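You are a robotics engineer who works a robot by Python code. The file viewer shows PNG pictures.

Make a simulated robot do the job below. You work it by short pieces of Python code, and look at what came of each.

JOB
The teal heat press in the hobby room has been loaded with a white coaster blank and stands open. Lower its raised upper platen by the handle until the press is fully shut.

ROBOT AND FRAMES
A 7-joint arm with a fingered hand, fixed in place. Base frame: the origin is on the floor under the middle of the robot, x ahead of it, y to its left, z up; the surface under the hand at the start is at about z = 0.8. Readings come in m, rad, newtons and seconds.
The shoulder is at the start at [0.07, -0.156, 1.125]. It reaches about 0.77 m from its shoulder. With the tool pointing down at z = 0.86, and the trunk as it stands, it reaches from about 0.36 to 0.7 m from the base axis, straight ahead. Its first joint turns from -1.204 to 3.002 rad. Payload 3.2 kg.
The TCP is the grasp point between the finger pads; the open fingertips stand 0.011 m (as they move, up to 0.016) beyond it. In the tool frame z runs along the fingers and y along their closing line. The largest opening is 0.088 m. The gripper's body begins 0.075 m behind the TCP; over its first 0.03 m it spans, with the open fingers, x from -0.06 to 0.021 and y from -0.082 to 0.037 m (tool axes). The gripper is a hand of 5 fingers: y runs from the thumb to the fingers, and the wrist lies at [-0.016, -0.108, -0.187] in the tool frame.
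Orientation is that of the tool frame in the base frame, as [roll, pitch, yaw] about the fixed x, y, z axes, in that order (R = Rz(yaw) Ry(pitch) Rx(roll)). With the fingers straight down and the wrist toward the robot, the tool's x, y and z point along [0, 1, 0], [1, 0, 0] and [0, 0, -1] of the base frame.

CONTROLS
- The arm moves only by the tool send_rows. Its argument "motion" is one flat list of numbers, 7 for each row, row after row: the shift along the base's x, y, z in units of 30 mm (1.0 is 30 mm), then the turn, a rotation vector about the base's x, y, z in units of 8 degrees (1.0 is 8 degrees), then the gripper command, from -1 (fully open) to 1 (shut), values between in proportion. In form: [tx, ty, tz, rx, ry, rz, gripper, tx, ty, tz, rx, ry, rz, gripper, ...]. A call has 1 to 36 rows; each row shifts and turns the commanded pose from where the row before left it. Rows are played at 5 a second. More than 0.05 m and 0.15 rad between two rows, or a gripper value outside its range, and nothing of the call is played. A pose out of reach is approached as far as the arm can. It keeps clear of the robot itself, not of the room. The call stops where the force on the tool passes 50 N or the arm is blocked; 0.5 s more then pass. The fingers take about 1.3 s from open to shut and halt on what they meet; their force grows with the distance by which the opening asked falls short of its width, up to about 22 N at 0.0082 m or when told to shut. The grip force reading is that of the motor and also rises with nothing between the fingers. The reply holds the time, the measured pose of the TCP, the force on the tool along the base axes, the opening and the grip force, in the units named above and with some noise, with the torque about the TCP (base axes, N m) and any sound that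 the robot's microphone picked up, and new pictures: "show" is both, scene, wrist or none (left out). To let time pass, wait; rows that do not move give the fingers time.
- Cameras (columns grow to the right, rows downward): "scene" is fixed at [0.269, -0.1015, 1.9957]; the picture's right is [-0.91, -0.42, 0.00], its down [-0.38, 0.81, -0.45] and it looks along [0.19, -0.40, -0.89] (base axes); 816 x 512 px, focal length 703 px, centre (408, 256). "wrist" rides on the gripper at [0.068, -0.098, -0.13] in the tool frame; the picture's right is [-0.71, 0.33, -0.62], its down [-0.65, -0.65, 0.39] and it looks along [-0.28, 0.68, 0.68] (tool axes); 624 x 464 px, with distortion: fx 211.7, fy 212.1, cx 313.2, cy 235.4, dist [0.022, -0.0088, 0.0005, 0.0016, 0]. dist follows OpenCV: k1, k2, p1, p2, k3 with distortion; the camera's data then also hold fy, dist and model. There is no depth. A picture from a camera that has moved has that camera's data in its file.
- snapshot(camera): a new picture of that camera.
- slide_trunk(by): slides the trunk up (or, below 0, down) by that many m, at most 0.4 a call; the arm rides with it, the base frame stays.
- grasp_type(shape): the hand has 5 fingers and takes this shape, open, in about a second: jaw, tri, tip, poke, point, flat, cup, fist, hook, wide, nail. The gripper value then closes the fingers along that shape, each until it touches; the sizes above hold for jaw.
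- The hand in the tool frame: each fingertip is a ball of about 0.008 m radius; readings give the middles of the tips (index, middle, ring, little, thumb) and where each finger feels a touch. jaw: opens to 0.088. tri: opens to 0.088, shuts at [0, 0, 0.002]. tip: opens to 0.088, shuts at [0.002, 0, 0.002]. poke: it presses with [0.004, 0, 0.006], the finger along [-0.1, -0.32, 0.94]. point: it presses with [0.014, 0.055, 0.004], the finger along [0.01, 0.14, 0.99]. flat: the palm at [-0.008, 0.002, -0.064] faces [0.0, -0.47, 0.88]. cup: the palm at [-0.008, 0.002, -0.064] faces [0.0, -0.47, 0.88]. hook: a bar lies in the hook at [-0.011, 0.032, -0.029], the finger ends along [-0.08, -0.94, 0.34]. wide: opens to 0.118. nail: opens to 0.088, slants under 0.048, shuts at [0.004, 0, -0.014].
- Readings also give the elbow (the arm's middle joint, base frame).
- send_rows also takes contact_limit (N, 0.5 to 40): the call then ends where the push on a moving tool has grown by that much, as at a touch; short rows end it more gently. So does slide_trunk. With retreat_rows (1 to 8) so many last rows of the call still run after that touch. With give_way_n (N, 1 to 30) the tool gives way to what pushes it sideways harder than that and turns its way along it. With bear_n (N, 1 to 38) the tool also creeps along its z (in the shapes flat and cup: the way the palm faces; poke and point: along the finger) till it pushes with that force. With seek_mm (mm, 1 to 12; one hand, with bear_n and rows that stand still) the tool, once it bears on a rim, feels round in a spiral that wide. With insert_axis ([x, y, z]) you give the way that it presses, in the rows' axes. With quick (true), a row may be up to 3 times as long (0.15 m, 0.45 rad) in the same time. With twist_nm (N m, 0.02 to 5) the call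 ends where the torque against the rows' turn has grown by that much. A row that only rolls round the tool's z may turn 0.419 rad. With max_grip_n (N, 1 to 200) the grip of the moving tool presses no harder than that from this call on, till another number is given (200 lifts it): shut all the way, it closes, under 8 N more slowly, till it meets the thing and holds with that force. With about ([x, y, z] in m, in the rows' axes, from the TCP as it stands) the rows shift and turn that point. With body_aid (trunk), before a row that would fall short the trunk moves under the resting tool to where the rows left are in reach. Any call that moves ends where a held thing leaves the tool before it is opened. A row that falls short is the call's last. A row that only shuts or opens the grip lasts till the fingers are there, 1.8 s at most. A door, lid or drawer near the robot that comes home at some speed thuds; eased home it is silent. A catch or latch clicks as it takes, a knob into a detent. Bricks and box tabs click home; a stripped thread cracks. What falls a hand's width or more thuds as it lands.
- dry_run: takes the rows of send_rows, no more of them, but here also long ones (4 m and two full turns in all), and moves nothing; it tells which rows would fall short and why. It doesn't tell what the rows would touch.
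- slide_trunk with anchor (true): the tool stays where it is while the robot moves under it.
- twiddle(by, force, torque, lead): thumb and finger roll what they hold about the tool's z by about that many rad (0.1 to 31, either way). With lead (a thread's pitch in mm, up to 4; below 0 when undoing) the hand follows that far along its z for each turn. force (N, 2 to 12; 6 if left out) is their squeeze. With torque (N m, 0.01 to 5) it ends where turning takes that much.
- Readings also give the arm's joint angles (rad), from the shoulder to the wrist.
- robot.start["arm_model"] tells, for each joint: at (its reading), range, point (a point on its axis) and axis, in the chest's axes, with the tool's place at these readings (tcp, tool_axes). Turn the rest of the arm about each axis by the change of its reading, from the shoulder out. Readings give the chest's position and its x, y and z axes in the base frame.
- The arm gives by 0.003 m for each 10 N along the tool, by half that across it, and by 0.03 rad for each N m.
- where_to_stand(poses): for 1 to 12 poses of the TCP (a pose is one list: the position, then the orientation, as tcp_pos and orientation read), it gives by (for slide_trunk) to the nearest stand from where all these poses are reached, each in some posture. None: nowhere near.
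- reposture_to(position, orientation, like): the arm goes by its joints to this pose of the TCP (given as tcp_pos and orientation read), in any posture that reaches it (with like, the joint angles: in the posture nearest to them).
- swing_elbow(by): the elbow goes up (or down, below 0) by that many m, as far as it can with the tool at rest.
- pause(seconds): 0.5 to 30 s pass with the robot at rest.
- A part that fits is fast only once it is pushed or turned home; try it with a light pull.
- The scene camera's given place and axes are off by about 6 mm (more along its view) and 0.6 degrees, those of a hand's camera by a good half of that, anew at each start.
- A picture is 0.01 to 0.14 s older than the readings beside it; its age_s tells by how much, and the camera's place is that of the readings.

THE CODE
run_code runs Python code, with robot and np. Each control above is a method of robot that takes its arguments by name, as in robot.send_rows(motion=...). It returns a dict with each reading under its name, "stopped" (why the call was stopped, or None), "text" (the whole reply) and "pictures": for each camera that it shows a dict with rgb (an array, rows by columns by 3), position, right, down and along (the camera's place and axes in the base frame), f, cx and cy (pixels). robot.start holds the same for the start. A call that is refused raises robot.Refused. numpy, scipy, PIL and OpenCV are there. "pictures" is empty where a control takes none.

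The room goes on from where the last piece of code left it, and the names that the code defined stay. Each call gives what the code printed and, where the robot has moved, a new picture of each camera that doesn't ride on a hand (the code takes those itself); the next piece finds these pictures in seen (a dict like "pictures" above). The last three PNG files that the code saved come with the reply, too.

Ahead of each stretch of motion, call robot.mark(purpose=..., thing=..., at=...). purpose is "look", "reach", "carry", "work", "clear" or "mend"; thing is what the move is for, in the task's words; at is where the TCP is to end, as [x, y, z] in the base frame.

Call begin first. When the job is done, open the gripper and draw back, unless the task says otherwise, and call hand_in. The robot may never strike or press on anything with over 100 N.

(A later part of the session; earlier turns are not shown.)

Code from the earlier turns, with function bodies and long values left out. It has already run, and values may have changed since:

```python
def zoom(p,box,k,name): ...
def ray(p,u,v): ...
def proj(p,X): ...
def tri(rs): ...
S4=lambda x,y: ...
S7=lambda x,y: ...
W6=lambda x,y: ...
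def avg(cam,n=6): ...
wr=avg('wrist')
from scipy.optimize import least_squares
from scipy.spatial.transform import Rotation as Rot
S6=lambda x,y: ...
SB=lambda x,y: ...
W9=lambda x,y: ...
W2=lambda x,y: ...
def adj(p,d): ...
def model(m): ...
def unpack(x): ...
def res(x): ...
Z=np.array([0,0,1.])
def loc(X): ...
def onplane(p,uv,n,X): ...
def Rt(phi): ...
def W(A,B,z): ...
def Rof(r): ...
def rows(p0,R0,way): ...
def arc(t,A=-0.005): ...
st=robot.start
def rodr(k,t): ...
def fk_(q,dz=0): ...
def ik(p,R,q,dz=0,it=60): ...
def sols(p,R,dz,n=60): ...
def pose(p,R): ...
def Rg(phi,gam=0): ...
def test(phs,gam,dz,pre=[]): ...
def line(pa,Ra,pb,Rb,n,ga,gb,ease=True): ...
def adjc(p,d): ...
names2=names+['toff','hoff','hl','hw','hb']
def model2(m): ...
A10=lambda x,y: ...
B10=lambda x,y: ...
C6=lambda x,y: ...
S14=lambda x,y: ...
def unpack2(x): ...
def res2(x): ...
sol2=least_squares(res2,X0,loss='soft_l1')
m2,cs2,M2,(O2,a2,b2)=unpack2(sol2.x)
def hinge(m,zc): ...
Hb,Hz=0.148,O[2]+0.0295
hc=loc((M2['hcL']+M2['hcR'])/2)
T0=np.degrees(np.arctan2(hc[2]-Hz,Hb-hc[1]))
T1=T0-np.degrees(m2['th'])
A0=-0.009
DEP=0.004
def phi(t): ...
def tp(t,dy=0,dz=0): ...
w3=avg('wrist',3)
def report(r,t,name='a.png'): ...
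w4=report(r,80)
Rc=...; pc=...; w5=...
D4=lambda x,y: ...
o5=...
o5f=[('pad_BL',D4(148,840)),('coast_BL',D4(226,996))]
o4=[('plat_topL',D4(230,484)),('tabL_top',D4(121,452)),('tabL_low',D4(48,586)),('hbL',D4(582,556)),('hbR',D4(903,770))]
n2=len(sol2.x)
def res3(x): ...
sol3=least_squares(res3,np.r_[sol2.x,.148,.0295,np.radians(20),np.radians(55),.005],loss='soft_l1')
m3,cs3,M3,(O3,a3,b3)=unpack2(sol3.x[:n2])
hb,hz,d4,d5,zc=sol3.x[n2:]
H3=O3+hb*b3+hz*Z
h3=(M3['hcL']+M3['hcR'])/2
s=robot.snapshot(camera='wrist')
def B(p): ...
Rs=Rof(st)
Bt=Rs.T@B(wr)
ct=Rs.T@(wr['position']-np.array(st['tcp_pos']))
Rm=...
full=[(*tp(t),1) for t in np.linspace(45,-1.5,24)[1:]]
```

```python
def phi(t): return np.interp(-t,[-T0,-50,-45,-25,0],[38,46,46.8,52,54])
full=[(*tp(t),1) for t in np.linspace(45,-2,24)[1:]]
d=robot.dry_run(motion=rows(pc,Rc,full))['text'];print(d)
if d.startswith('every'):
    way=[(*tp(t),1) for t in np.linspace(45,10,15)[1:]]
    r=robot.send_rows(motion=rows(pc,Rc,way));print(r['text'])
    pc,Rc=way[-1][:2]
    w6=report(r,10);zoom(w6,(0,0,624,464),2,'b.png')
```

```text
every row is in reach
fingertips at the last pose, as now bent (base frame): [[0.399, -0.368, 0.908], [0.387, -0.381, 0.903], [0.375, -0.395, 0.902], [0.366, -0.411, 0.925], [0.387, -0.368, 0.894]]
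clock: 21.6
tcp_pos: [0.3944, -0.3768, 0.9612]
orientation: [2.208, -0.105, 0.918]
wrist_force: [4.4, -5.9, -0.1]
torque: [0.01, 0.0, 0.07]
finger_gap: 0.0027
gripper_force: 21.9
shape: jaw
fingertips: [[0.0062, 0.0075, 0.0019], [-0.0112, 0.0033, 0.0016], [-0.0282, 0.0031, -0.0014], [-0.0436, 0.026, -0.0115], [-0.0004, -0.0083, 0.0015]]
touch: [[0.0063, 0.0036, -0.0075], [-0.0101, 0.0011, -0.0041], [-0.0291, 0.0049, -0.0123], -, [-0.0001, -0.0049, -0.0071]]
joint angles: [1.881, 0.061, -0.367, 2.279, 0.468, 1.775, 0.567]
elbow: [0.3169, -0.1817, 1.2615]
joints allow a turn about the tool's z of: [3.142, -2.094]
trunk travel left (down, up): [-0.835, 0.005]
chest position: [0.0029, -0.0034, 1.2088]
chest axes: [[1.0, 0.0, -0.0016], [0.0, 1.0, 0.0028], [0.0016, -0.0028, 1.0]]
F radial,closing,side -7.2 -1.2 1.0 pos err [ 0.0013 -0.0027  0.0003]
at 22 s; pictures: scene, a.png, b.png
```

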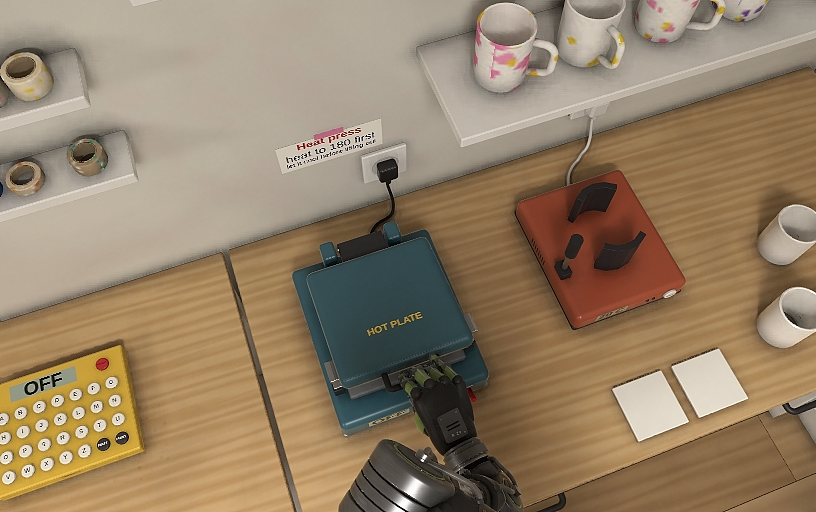

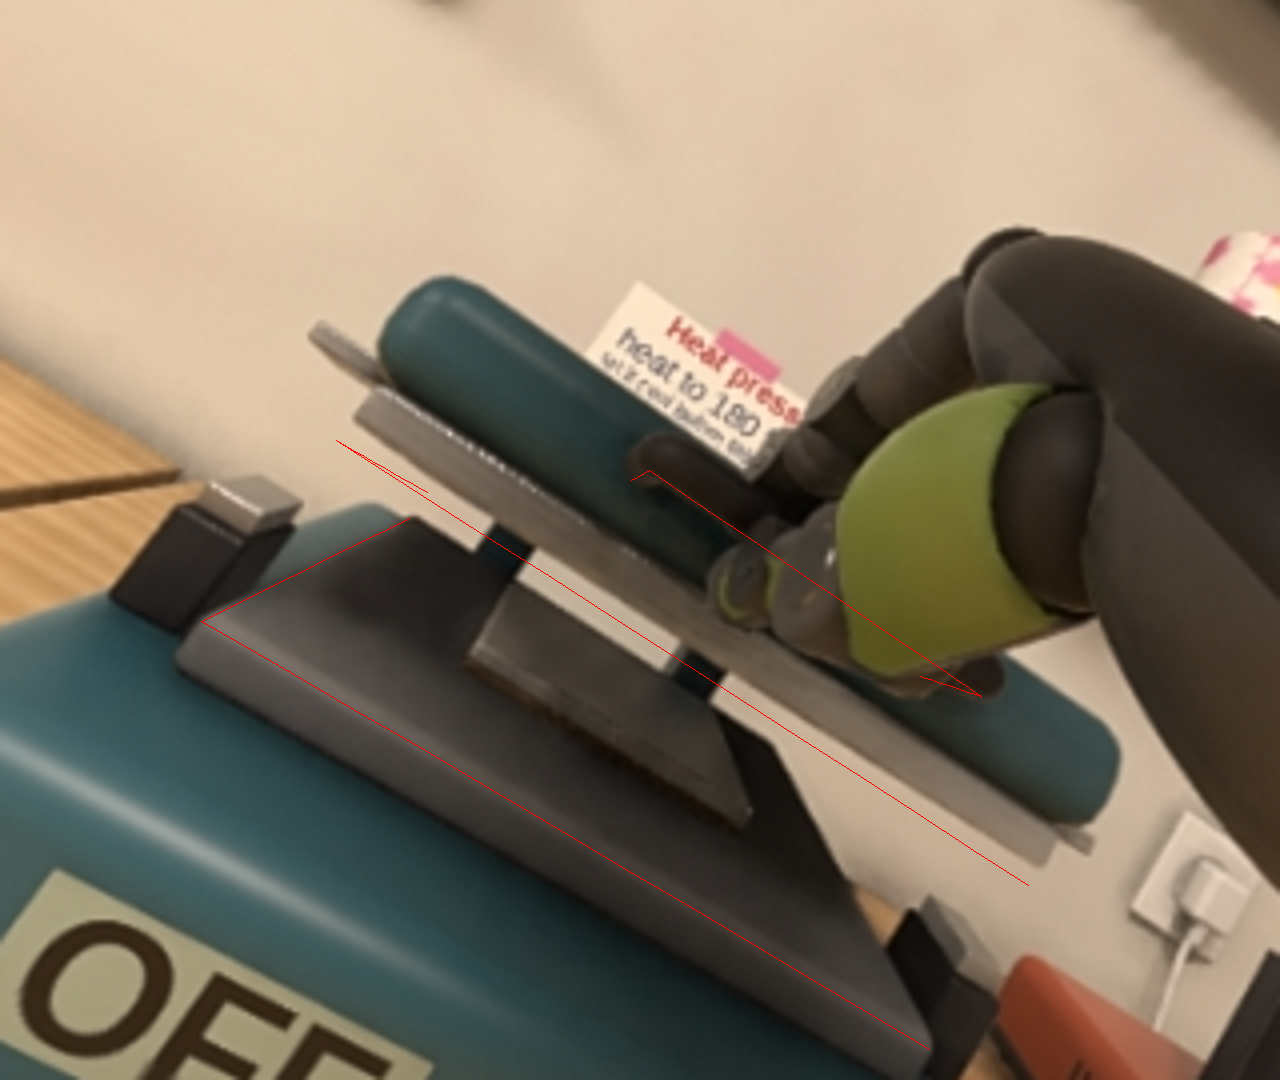

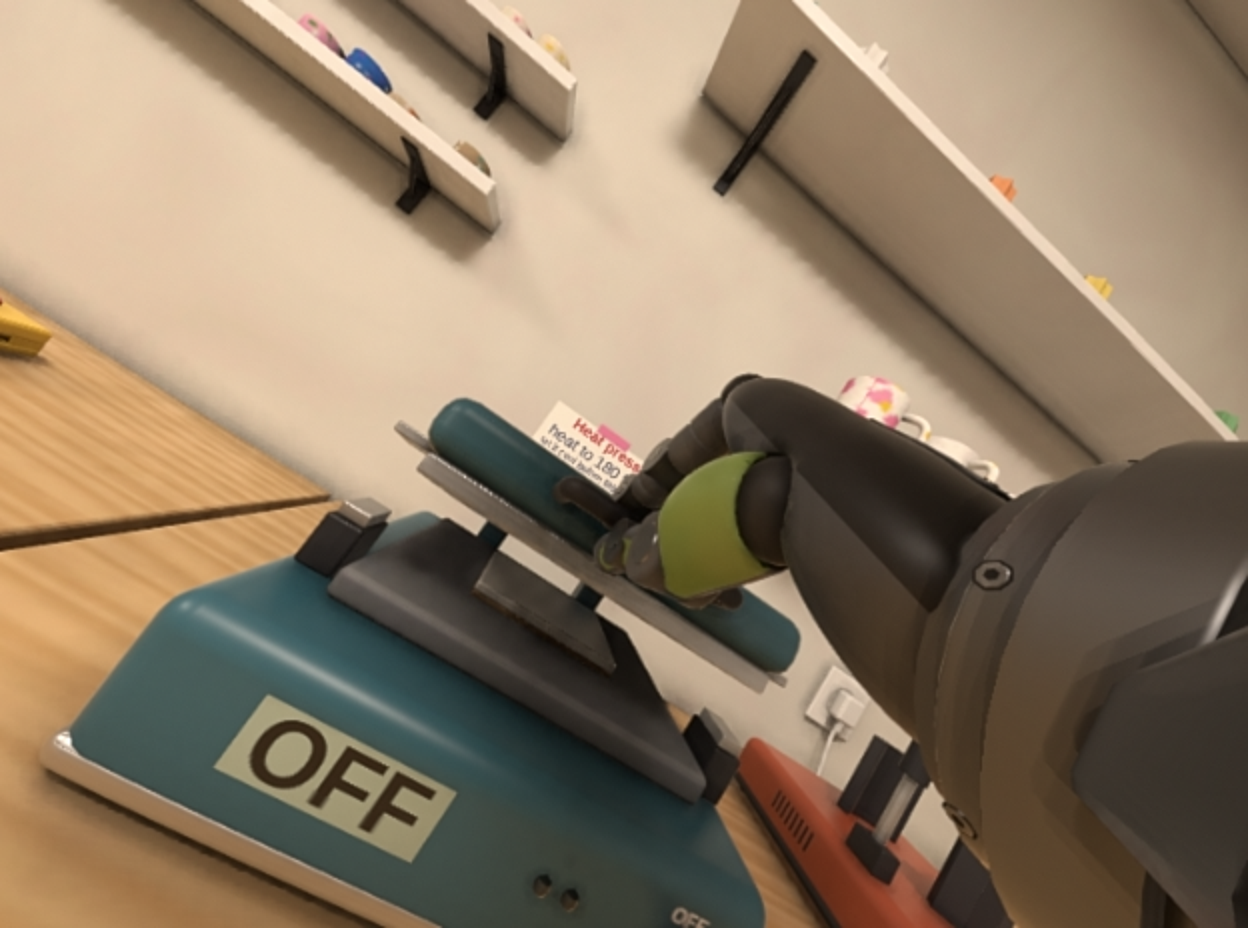

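```python
way=[(*tp(t),1) for t in [8.4,6.8,5.3,4,3,2,1.2,0.5,-0.2,-0.9,-1.5,-2]]
r=robot.send_rows(motion=rows(pc,Rc,way),contact_limit=12);print(r['text'])
X=loc(np.array(r['tcp_pos'])-DEP*Rof(r)[:,2]);tn=np.degrees(np.arctan2(X[2]-Hz,Hb-X[1]));print(tn,X)
pc,Rc=way[-1][:2]
w7=report(r,T1);zoom(w7,(120,180,440,430),4,'a.png')
```

```text
clock: 24.7
tcp_pos: [0.392, -0.3751, 0.9157]
orientation: [2.179, -0.099, 0.92]
wrist_force: [1.5, -2.8, -1.6]
torque: [0.01, -0.05, 0.03]
finger_gap: 0.0024
gripper_force: 21.7
shape: jaw
fingertips: [[0.0082, 0.0087, 0.0009], [-0.0106, 0.0025, 0.0009], [-0.0283, 0.004, -0.0012], [-0.0436, 0.026, -0.0115], [-0.0007, -0.0062, 0.0012]]
touch: [[0.0088, 0.0045, -0.0097], -, [-0.0277, 0.005, -0.0129], -, [-0.0006, -0.0031, -0.0078]]
joint angles: [1.684, 0.115, -0.295, 2.103, 0.517, 1.838, 0.546]
elbow: [0.3179, -0.1914, 1.2088]
joints allow a turn about the tool's z of: [3.491, -1.92]
trunk travel left (down, up): [-0.835, 0.005]
chest position: [0.0008, -0.0029, 1.2082]
chest axes: [[1.0, 0.0001, -0.0007], [0.0, 1.0, 0.002], [0.0007, -0.002, 1.0]]
heard: click
stopped in row 11: the force on the tool changed by as much as was asked; the commanded pose now lies on the row's line, as far along as the tool got
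0.8294642561908019 [-0.00751452 -0.13195503  0.91797439]
F radial,closing,side -3.1 1.6 0.9 pos err [ 0.0018 -0.0039  0.014 ]
at 25 s; pictures: scene, a.png
```

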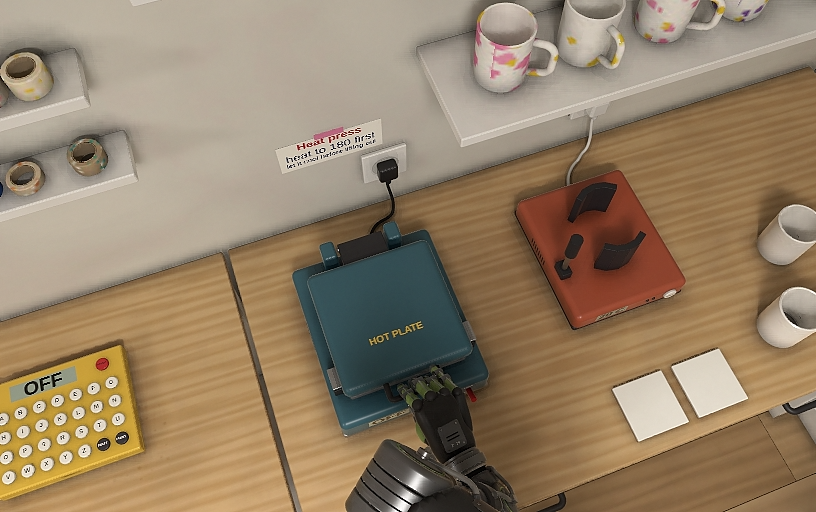

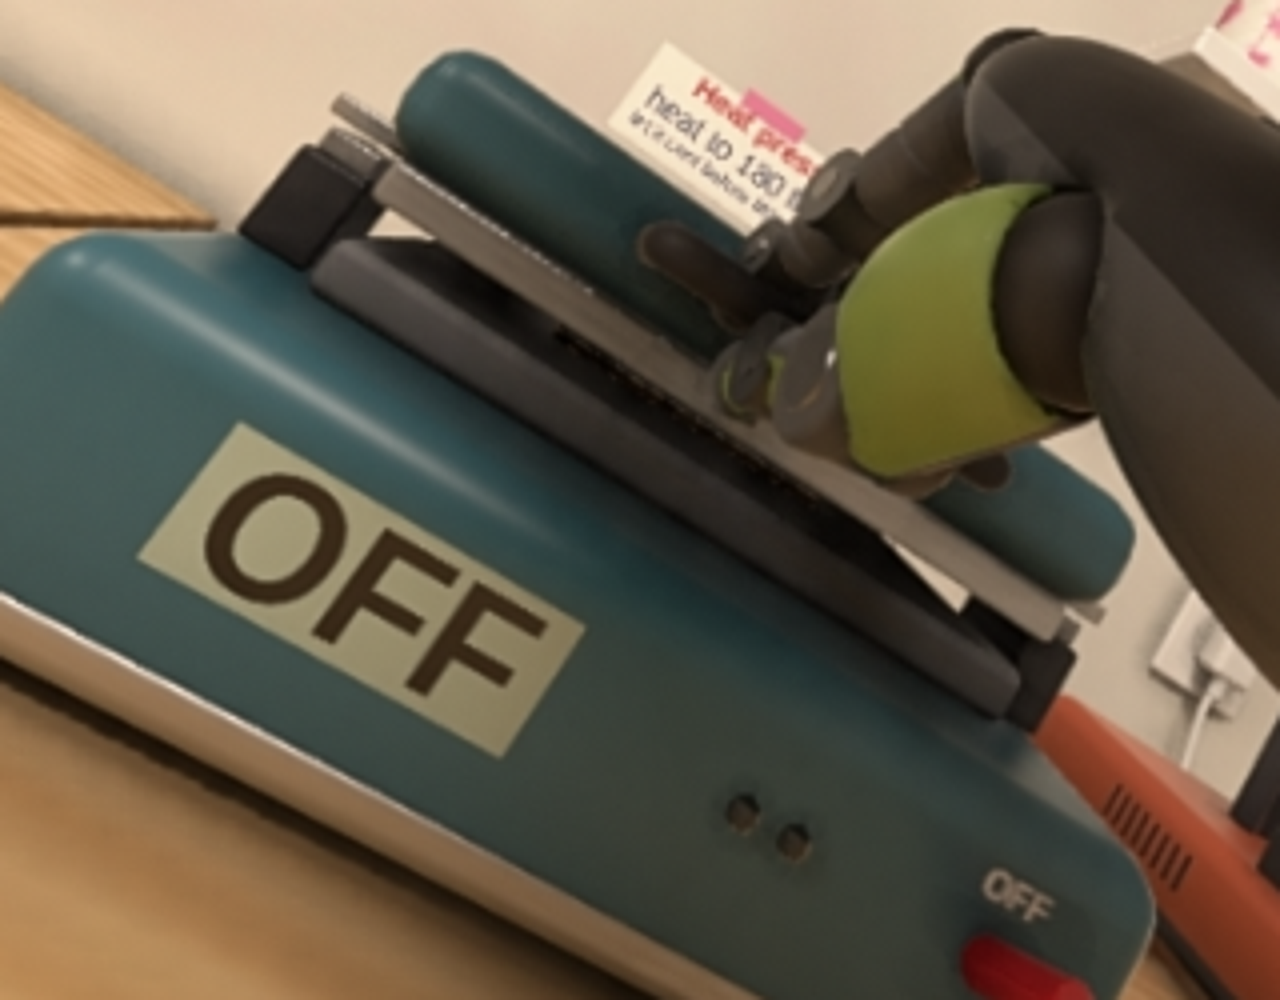

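```python
w7=avg('wrist',10)
zoom(w7,(170,190,250,260),15,'a.png');zoom(w7,(330,300,410,370),15,'b.png')
im=np.clip((w7['rgb']/255.)**0.5*300,0,255).astype(np.uint8);zoom({'rgb':im},(200,220,380,350),7,'c.png')
```

```text
at 25 s; pictures: a.png, b.png, c.png
```

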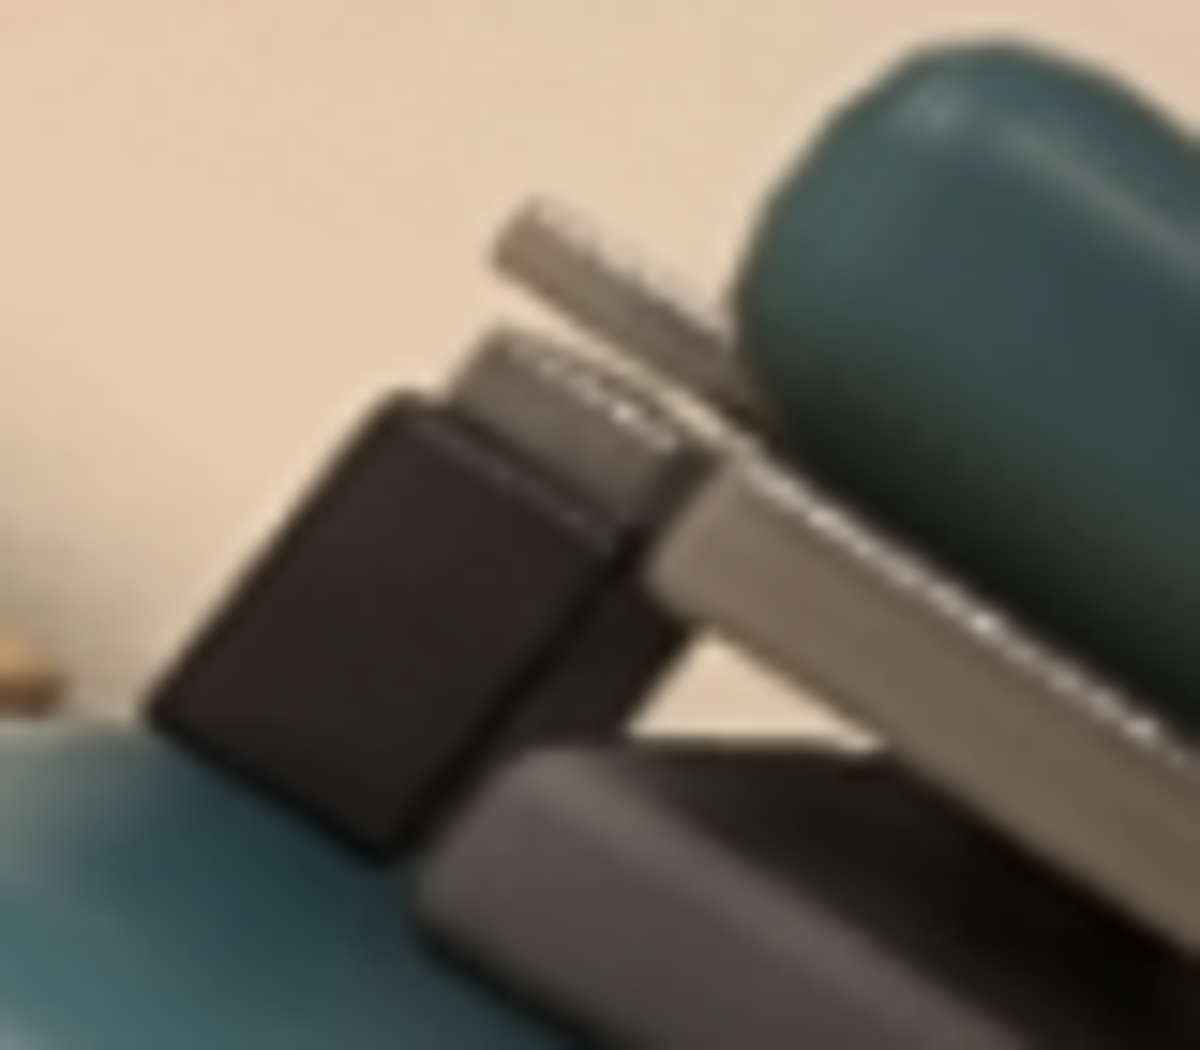

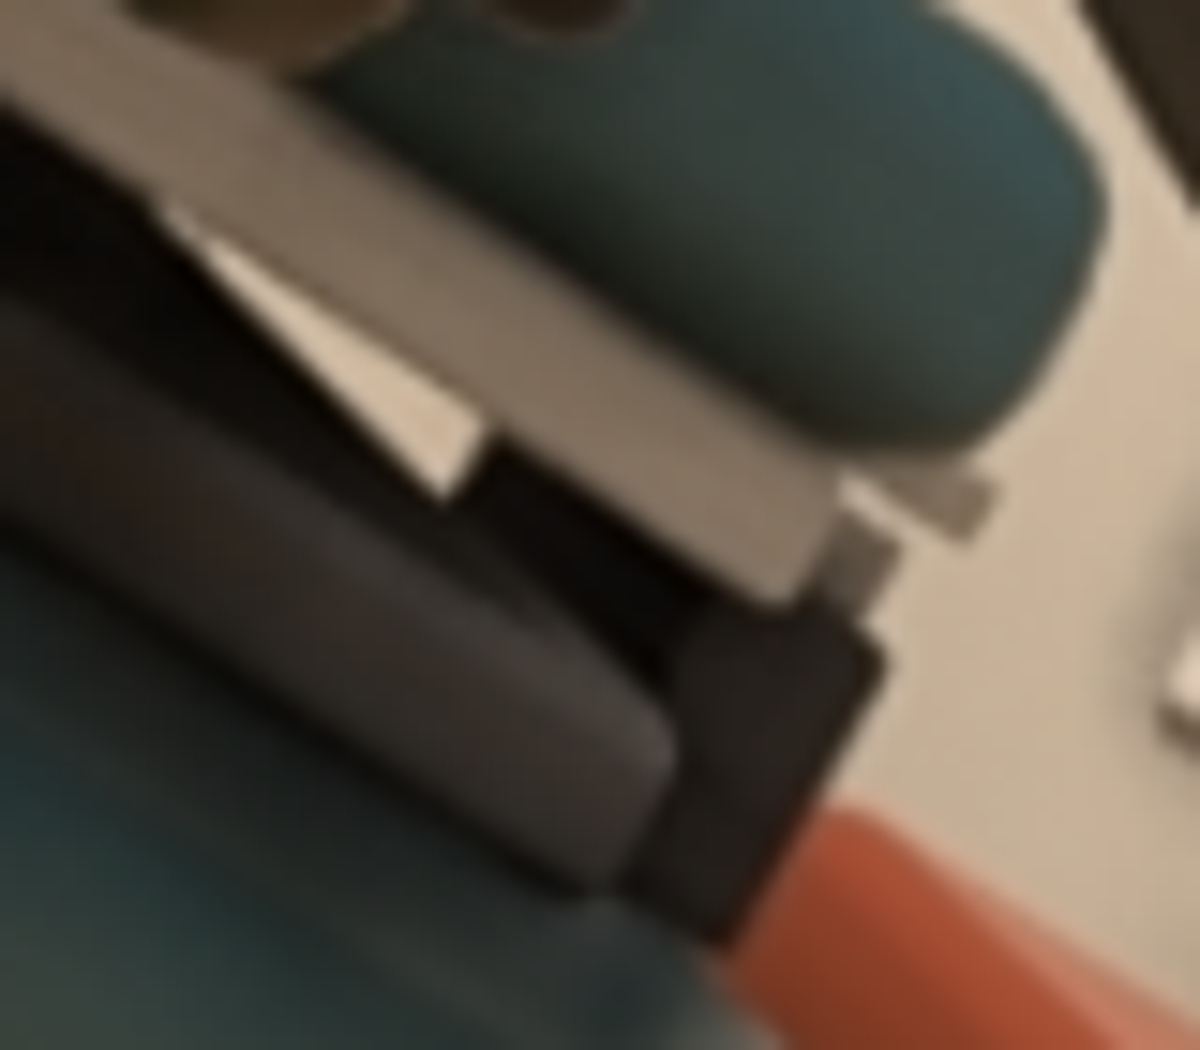

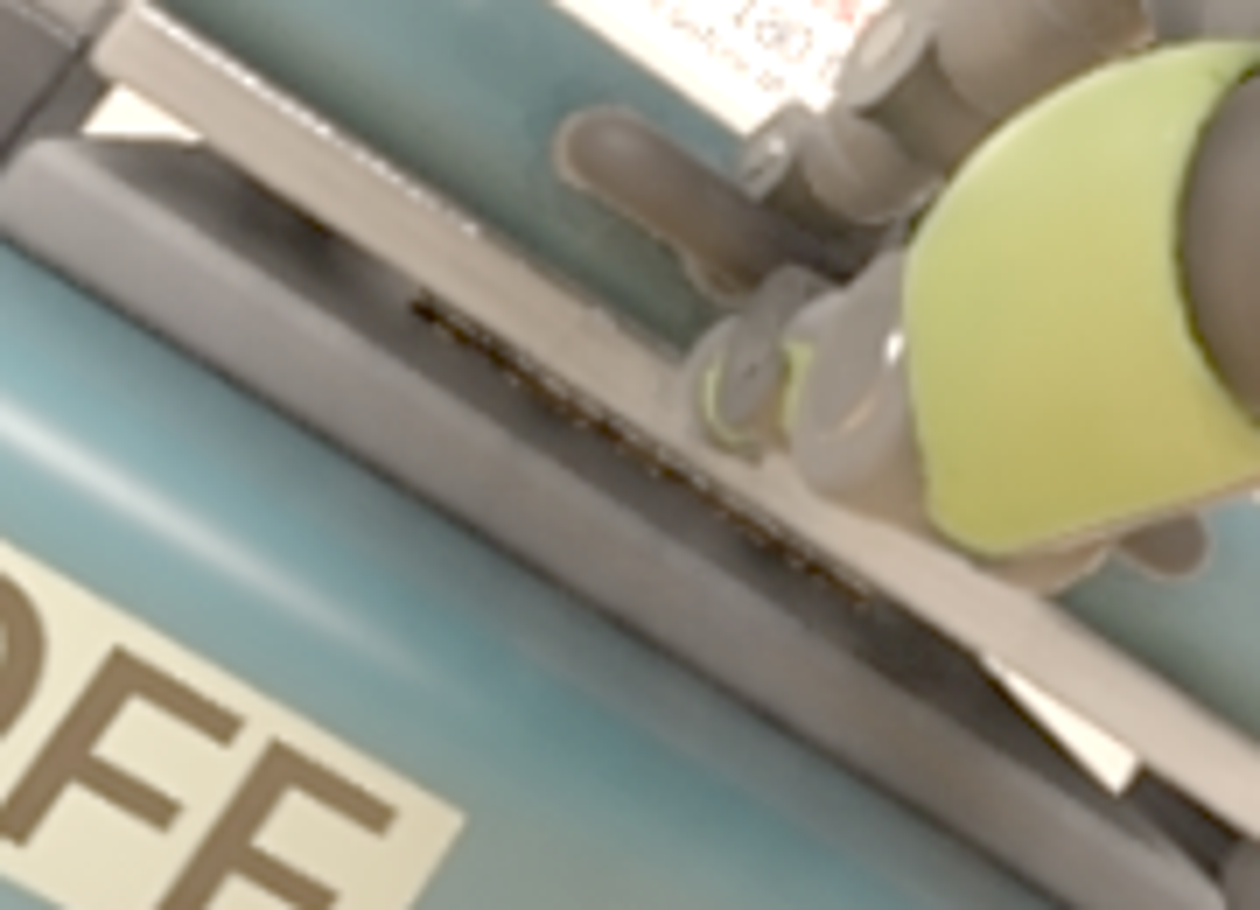

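```python
robot.mark(purpose='work',thing='upper platen, pressed fully shut by its handle',at=[0.392,-0.375,0.911])
r=robot.send_rows(motion=[0,0,-0.0025/.03,0,0,0,1]*2+[0,0,0,0,0,0,1]*2);print(r['text'])
w8=avg('wrist',10)
zoom(w8,(170,185,250,255),15,'a.png')
```

```text
clock: 26.1
tcp_pos: [0.3914, -0.3754, 0.9129]
orientation: [2.176, -0.104, 0.917]
wrist_force: [0.1, -4.2, 5.6]
mean force: [0.4, -3.88, 7.79]
torque: [0.11, -0.03, 0.06]
finger_gap: 0.0002
gripper_force: 22.1
shape: jaw
fingertips: [[0.0115, 0.0094, 0.0013], [-0.0109, 0.0036, 0.0019], [-0.0277, 0.0054, -0.0014], [-0.0436, 0.026, -0.0115], [0.0009, -0.0052, 0.0007]]
touch: [[0.0112, 0.0063, -0.0098], [-0.0101, 0.0069, -0.0095], [-0.0277, 0.0069, -0.0132], -, [0.0008, -0.0018, -0.008]]
joint angles: [1.67, 0.122, -0.293, 2.089, 0.518, 1.841, 0.55]
elbow: [0.3187, -0.1931, 1.2057]
joints allow a turn about the tool's z of: [6.283, -1.92]
trunk travel left (down, up): [-0.835, 0.005]
chest position: [-0.0003, -0.0027, 1.208]
chest axes: [[1.0, -0.0001, 0.0002], [0.0001, 1.0, 0.0014], [-0.0002, -0.0014, 1.0]]
at 26 s; pictures: scene, a.png
```

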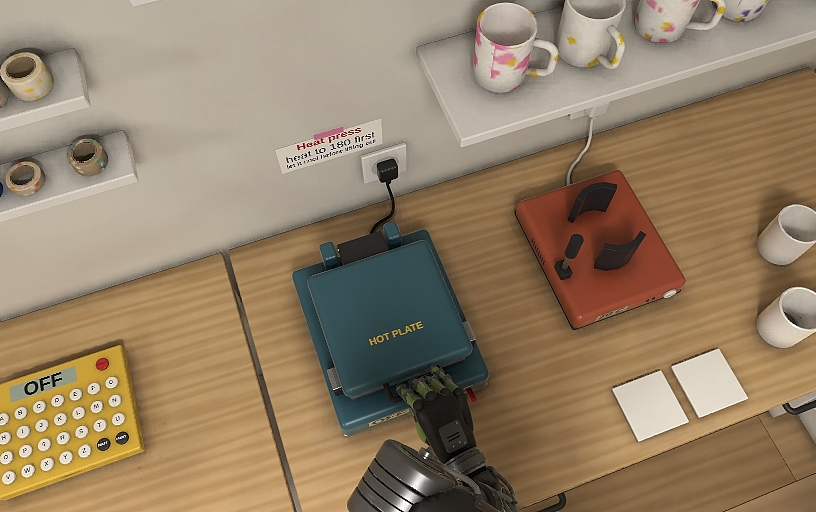

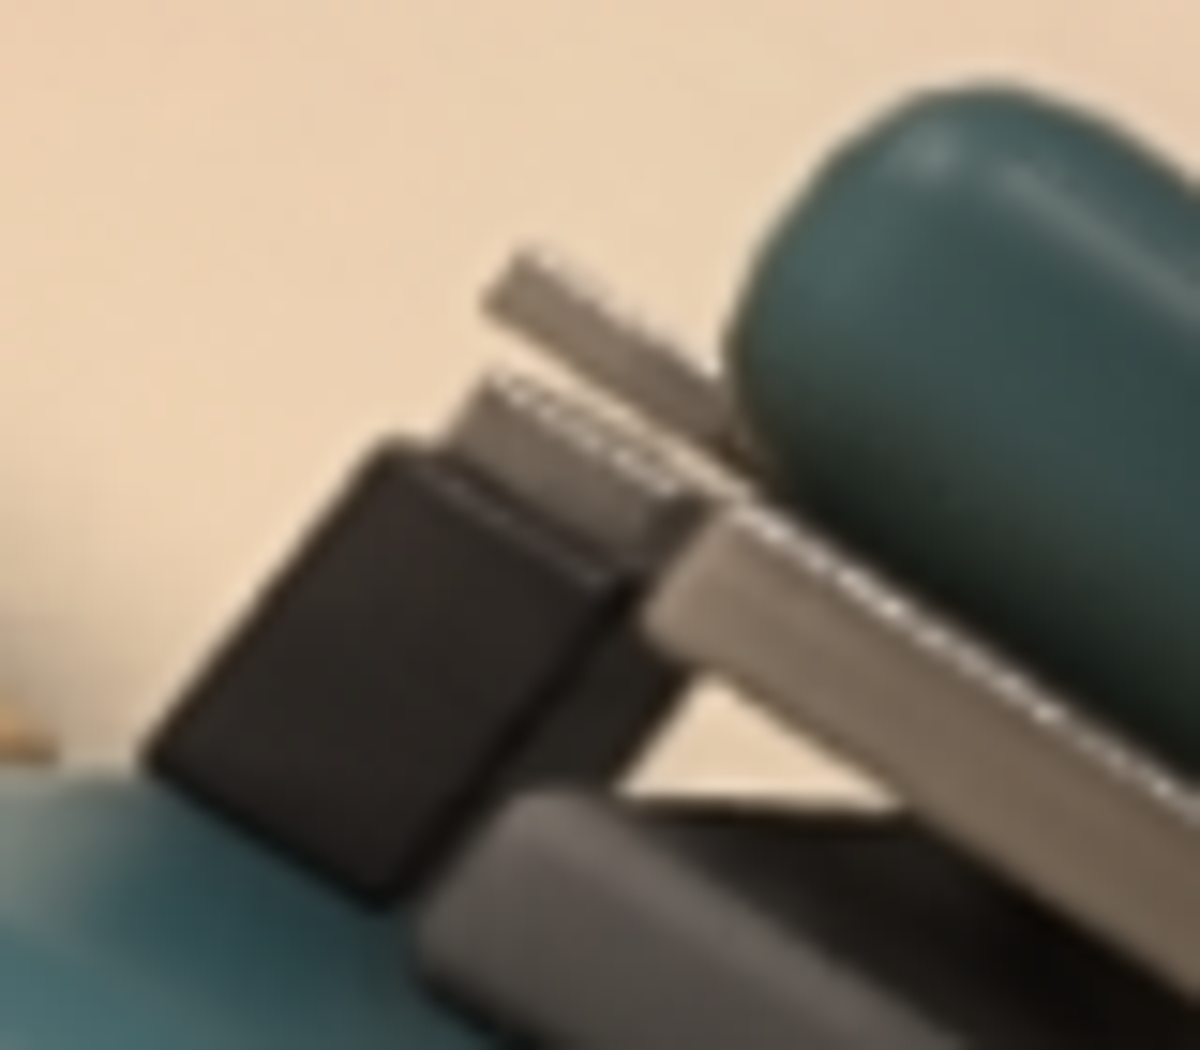

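```python
Rc=Rg(54,10);pc=np.array(r['tcp_pos'])-0.002*Z;zt=Rc[:,2]
pA=pc+0.004*Z
pend=W(A0,-0.085,1.09);Rend=Rg(48,10)
way=[(pA,Rc,0.7),(pA-0.001*zt,Rc,0.5),(pA-0.003*zt,Rc,0.45),(pA-0.007*zt,Rc,0.45),(pA-0.016*zt,Rc,0.42),(pA-0.028*zt+0.003*Z,Rc,0.3),(pA-0.034*zt+0.016*Z,Rc,0.1)]
pB=way[-1][0];pM=W(A0,-0.155,1.02)
for s_ in np.linspace(0,1,8)[1:]:
    e=s_*(1.3-0.3*s_)
    way.append(((1-e)**2*pB+2*e*(1-e)*pM+e*e*pend,Rg(54-6*e,10),max(-1,0.1-1.4*s_)))
d=robot.dry_run(motion=rows(pc,Rc,way))['text'];print(d)
if d.startswith('every'):
    robot.mark(purpose='clear',thing='handle of the upper platen',at=[float(v) for v in pend])
    r=robot.send_rows(motion=rows(pc,Rc,way));print(r['text'])
    w9=avg('wrist',6);zoom(w9,(0,0,624,464),2,'a.png')
    s9=avg('scene',4);zoom(s9,(270,200,510,450),5,'b.png')
```

```text
would fall short: row 11, 12 (row 11: joint 4 at its end (1 is at the shoulder); short by 0.021 m and 0.017 rad; another posture of the arm reaches the last pose; with body_aid the robot looks for a place from which the rows are in reach)
fingertips at the last pose, as now bent (base frame): [[0.436, -0.4, 1.097], [0.42, -0.415, 1.089], [0.409, -0.428, 1.091], [0.402, -0.446, 1.112], [0.422, -0.401, 1.086]]
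at 26 s; pictures: scene
```

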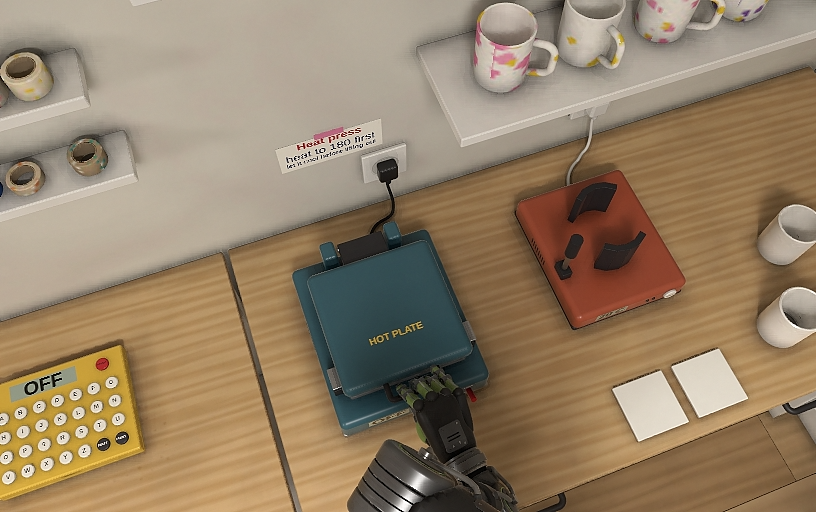

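```python
way=way[:7];pM=W(A0,-0.135,0.995);pend=W(A0,-0.065,1.10)
for s_ in np.linspace(0,1,8)[1:]:
    e=s_*(1.3-0.3*s_)
    way.append(((1-e)**2*pB+2*e*(1-e)*pM+e*e*pend,Rg(54-4*e,10),max(-1,0.1-1.3*s_)))
print([loc(w_[0]).round(3)[1:].tolist() for w_ in way])
d=robot.dry_run(motion=rows(pc,Rc,way))['text'];print(d)
if d.startswith('every'):
    robot.mark(purpose='clear',thing='handle of the upper platen',at=[float(v) for v in pend])
    r=robot.send_rows(motion=rows(pc,Rc,way));print(r['text'])
    w9=avg('wrist',6);zoom(w9,(0,0,624,464),2,'a.png')
    s9=avg('scene',4);zoom(s9,(270,200,510,450),5,'b.png')
```

```text
[[-0.129, 0.915], [-0.13, 0.915], [-0.131, 0.917], [-0.135, 0.919], [-0.142, 0.924], [-0.151, 0.934], [-0.156, 0.951], [-0.147, 0.968], [-0.136, 0.989], [-0.123, 1.01], [-0.109, 1.033], [-0.094, 1.056], [-0.079, 1.078], [-0.065, 1.1]]
every row is in reach
fingertips at the last pose, as now bent (base frame): [[0.449, -0.414, 1.107], [0.434, -0.429, 1.099], [0.423, -0.442, 1.101], [0.415, -0.459, 1.122], [0.436, -0.415, 1.096]]
clock: 30.1
tcp_pos: [0.4381, -0.4184, 1.1012]
orientation: [2.248, -0.107, 0.912]
wrist_force: [0.0, -0.1, 0.0]
torque: [0.01, 0.0, -0.02]
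finger_gap: 0.0878
gripper_force: 0.1
shape: jaw
fingertips: [[0.0094, 0.0503, -0.0008], [-0.0099, 0.0521, 0.0034], [-0.0265, 0.0508, -0.0003], [-0.0448, 0.0477, -0.0202], [0.0001, -0.0519, 0.003]]
joint angles: [2.426, -0.188, -0.682, 2.433, 0.155, 1.253, 0.621]
elbow: [0.2487, -0.1264, 1.3815]
joints allow a turn about the tool's z of: [2.967, -3.665]
trunk travel left (down, up): [-0.835, 0.005]
chest position: [-0.0006, -0.0027, 1.2082]
chest axes: [[1.0, 0.0, -0.0005], [0.0, 1.0, 0.0012], [0.0005, -0.0012, 1.0]]
at 30 s; pictures: scene, a.png, b.png
```

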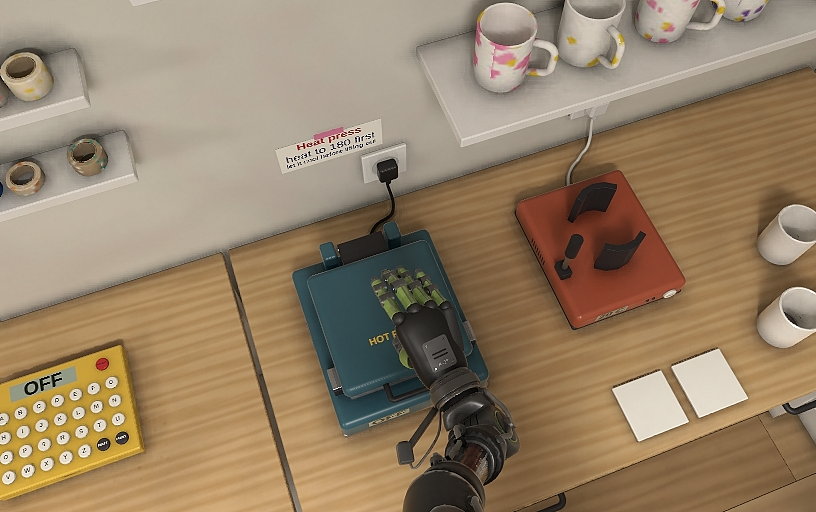

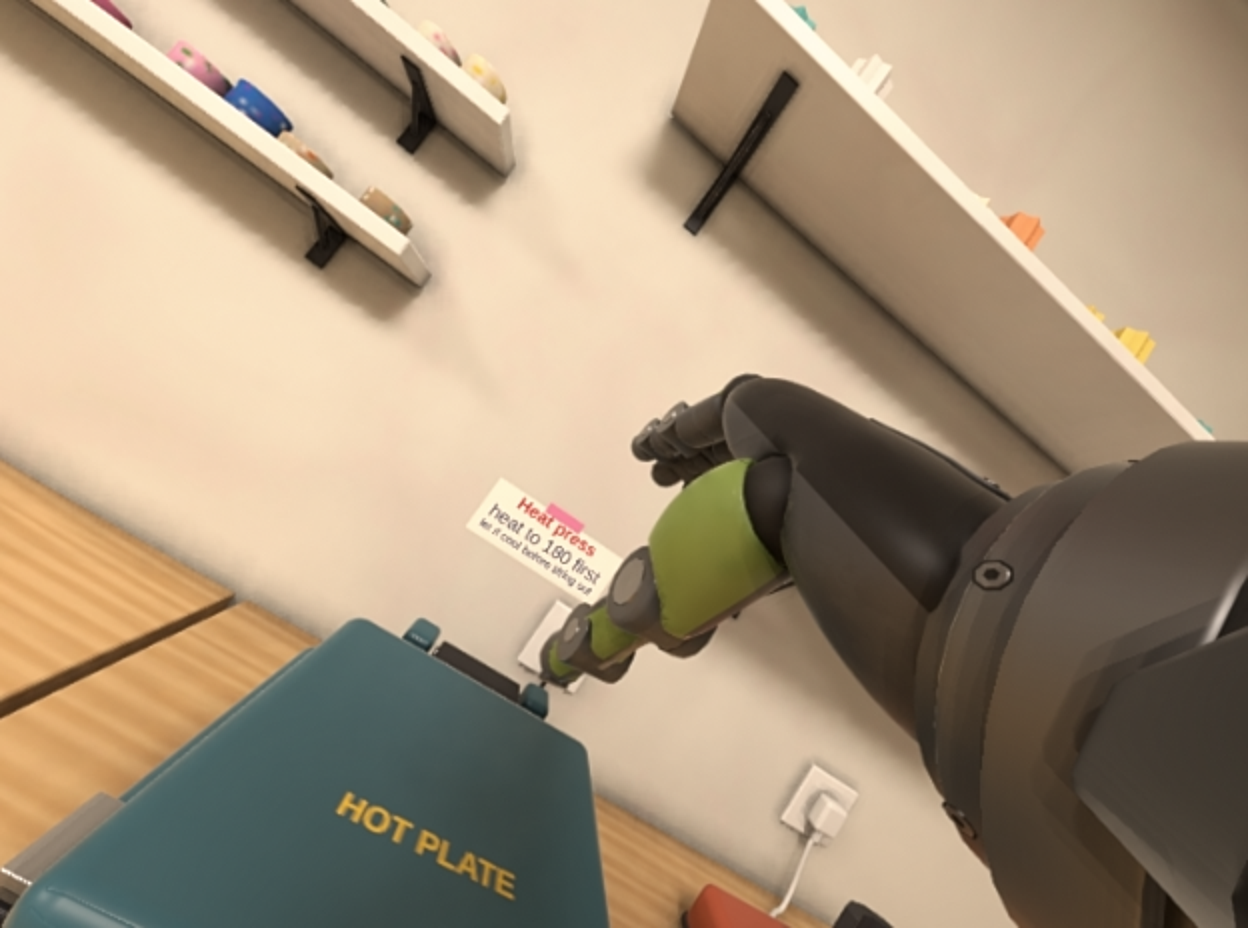

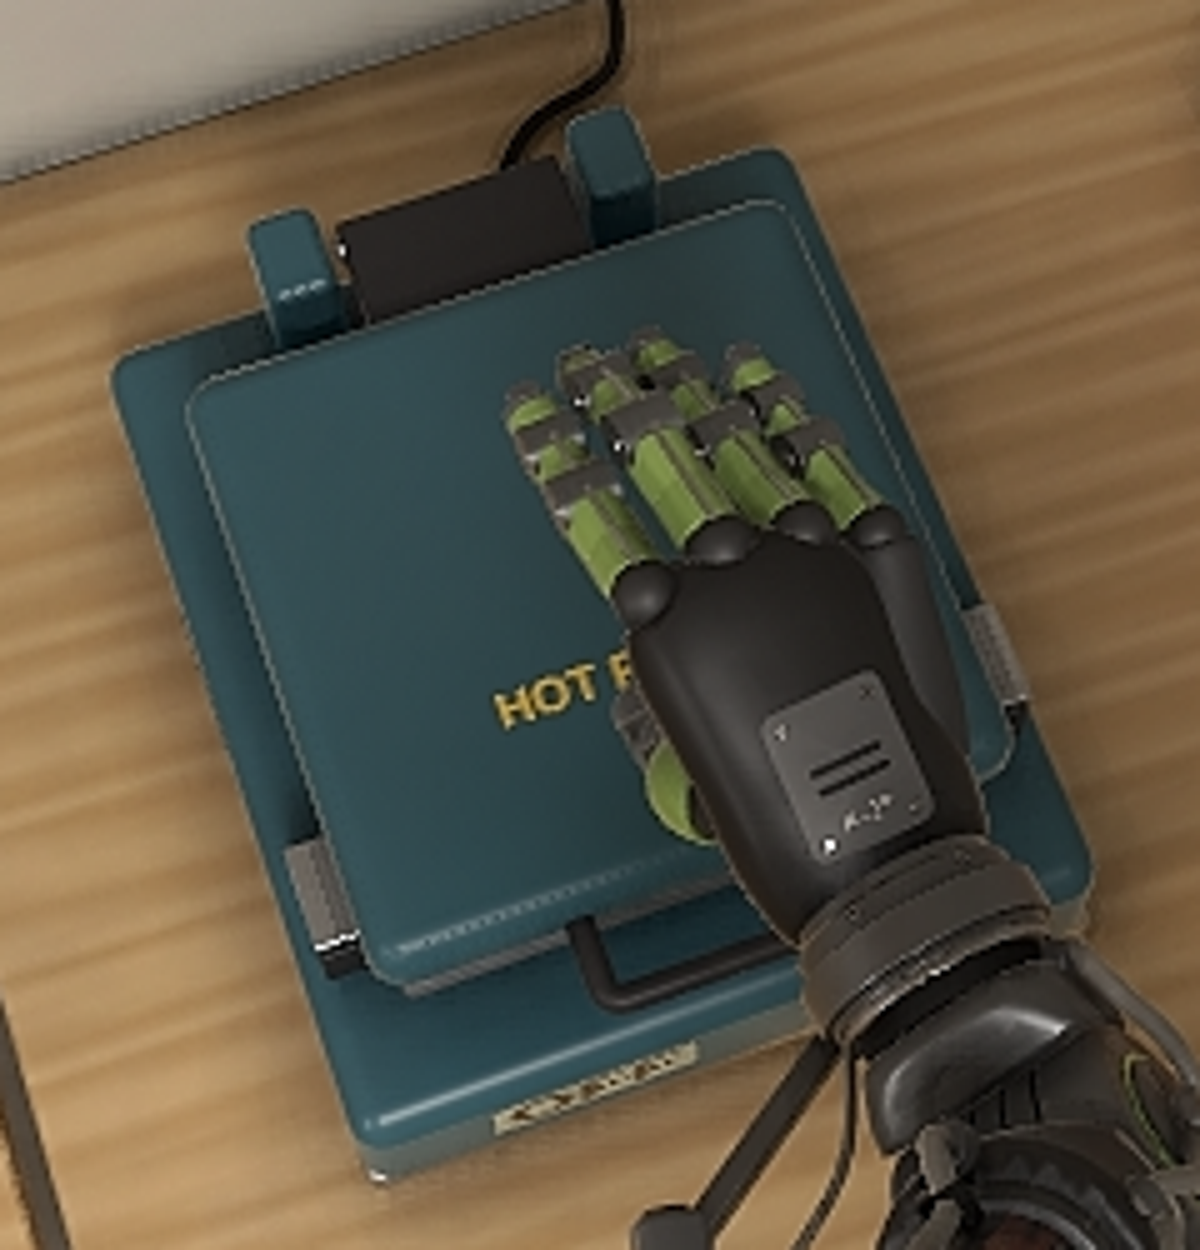

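Request:
hand_in()

```text
Handed in.
```

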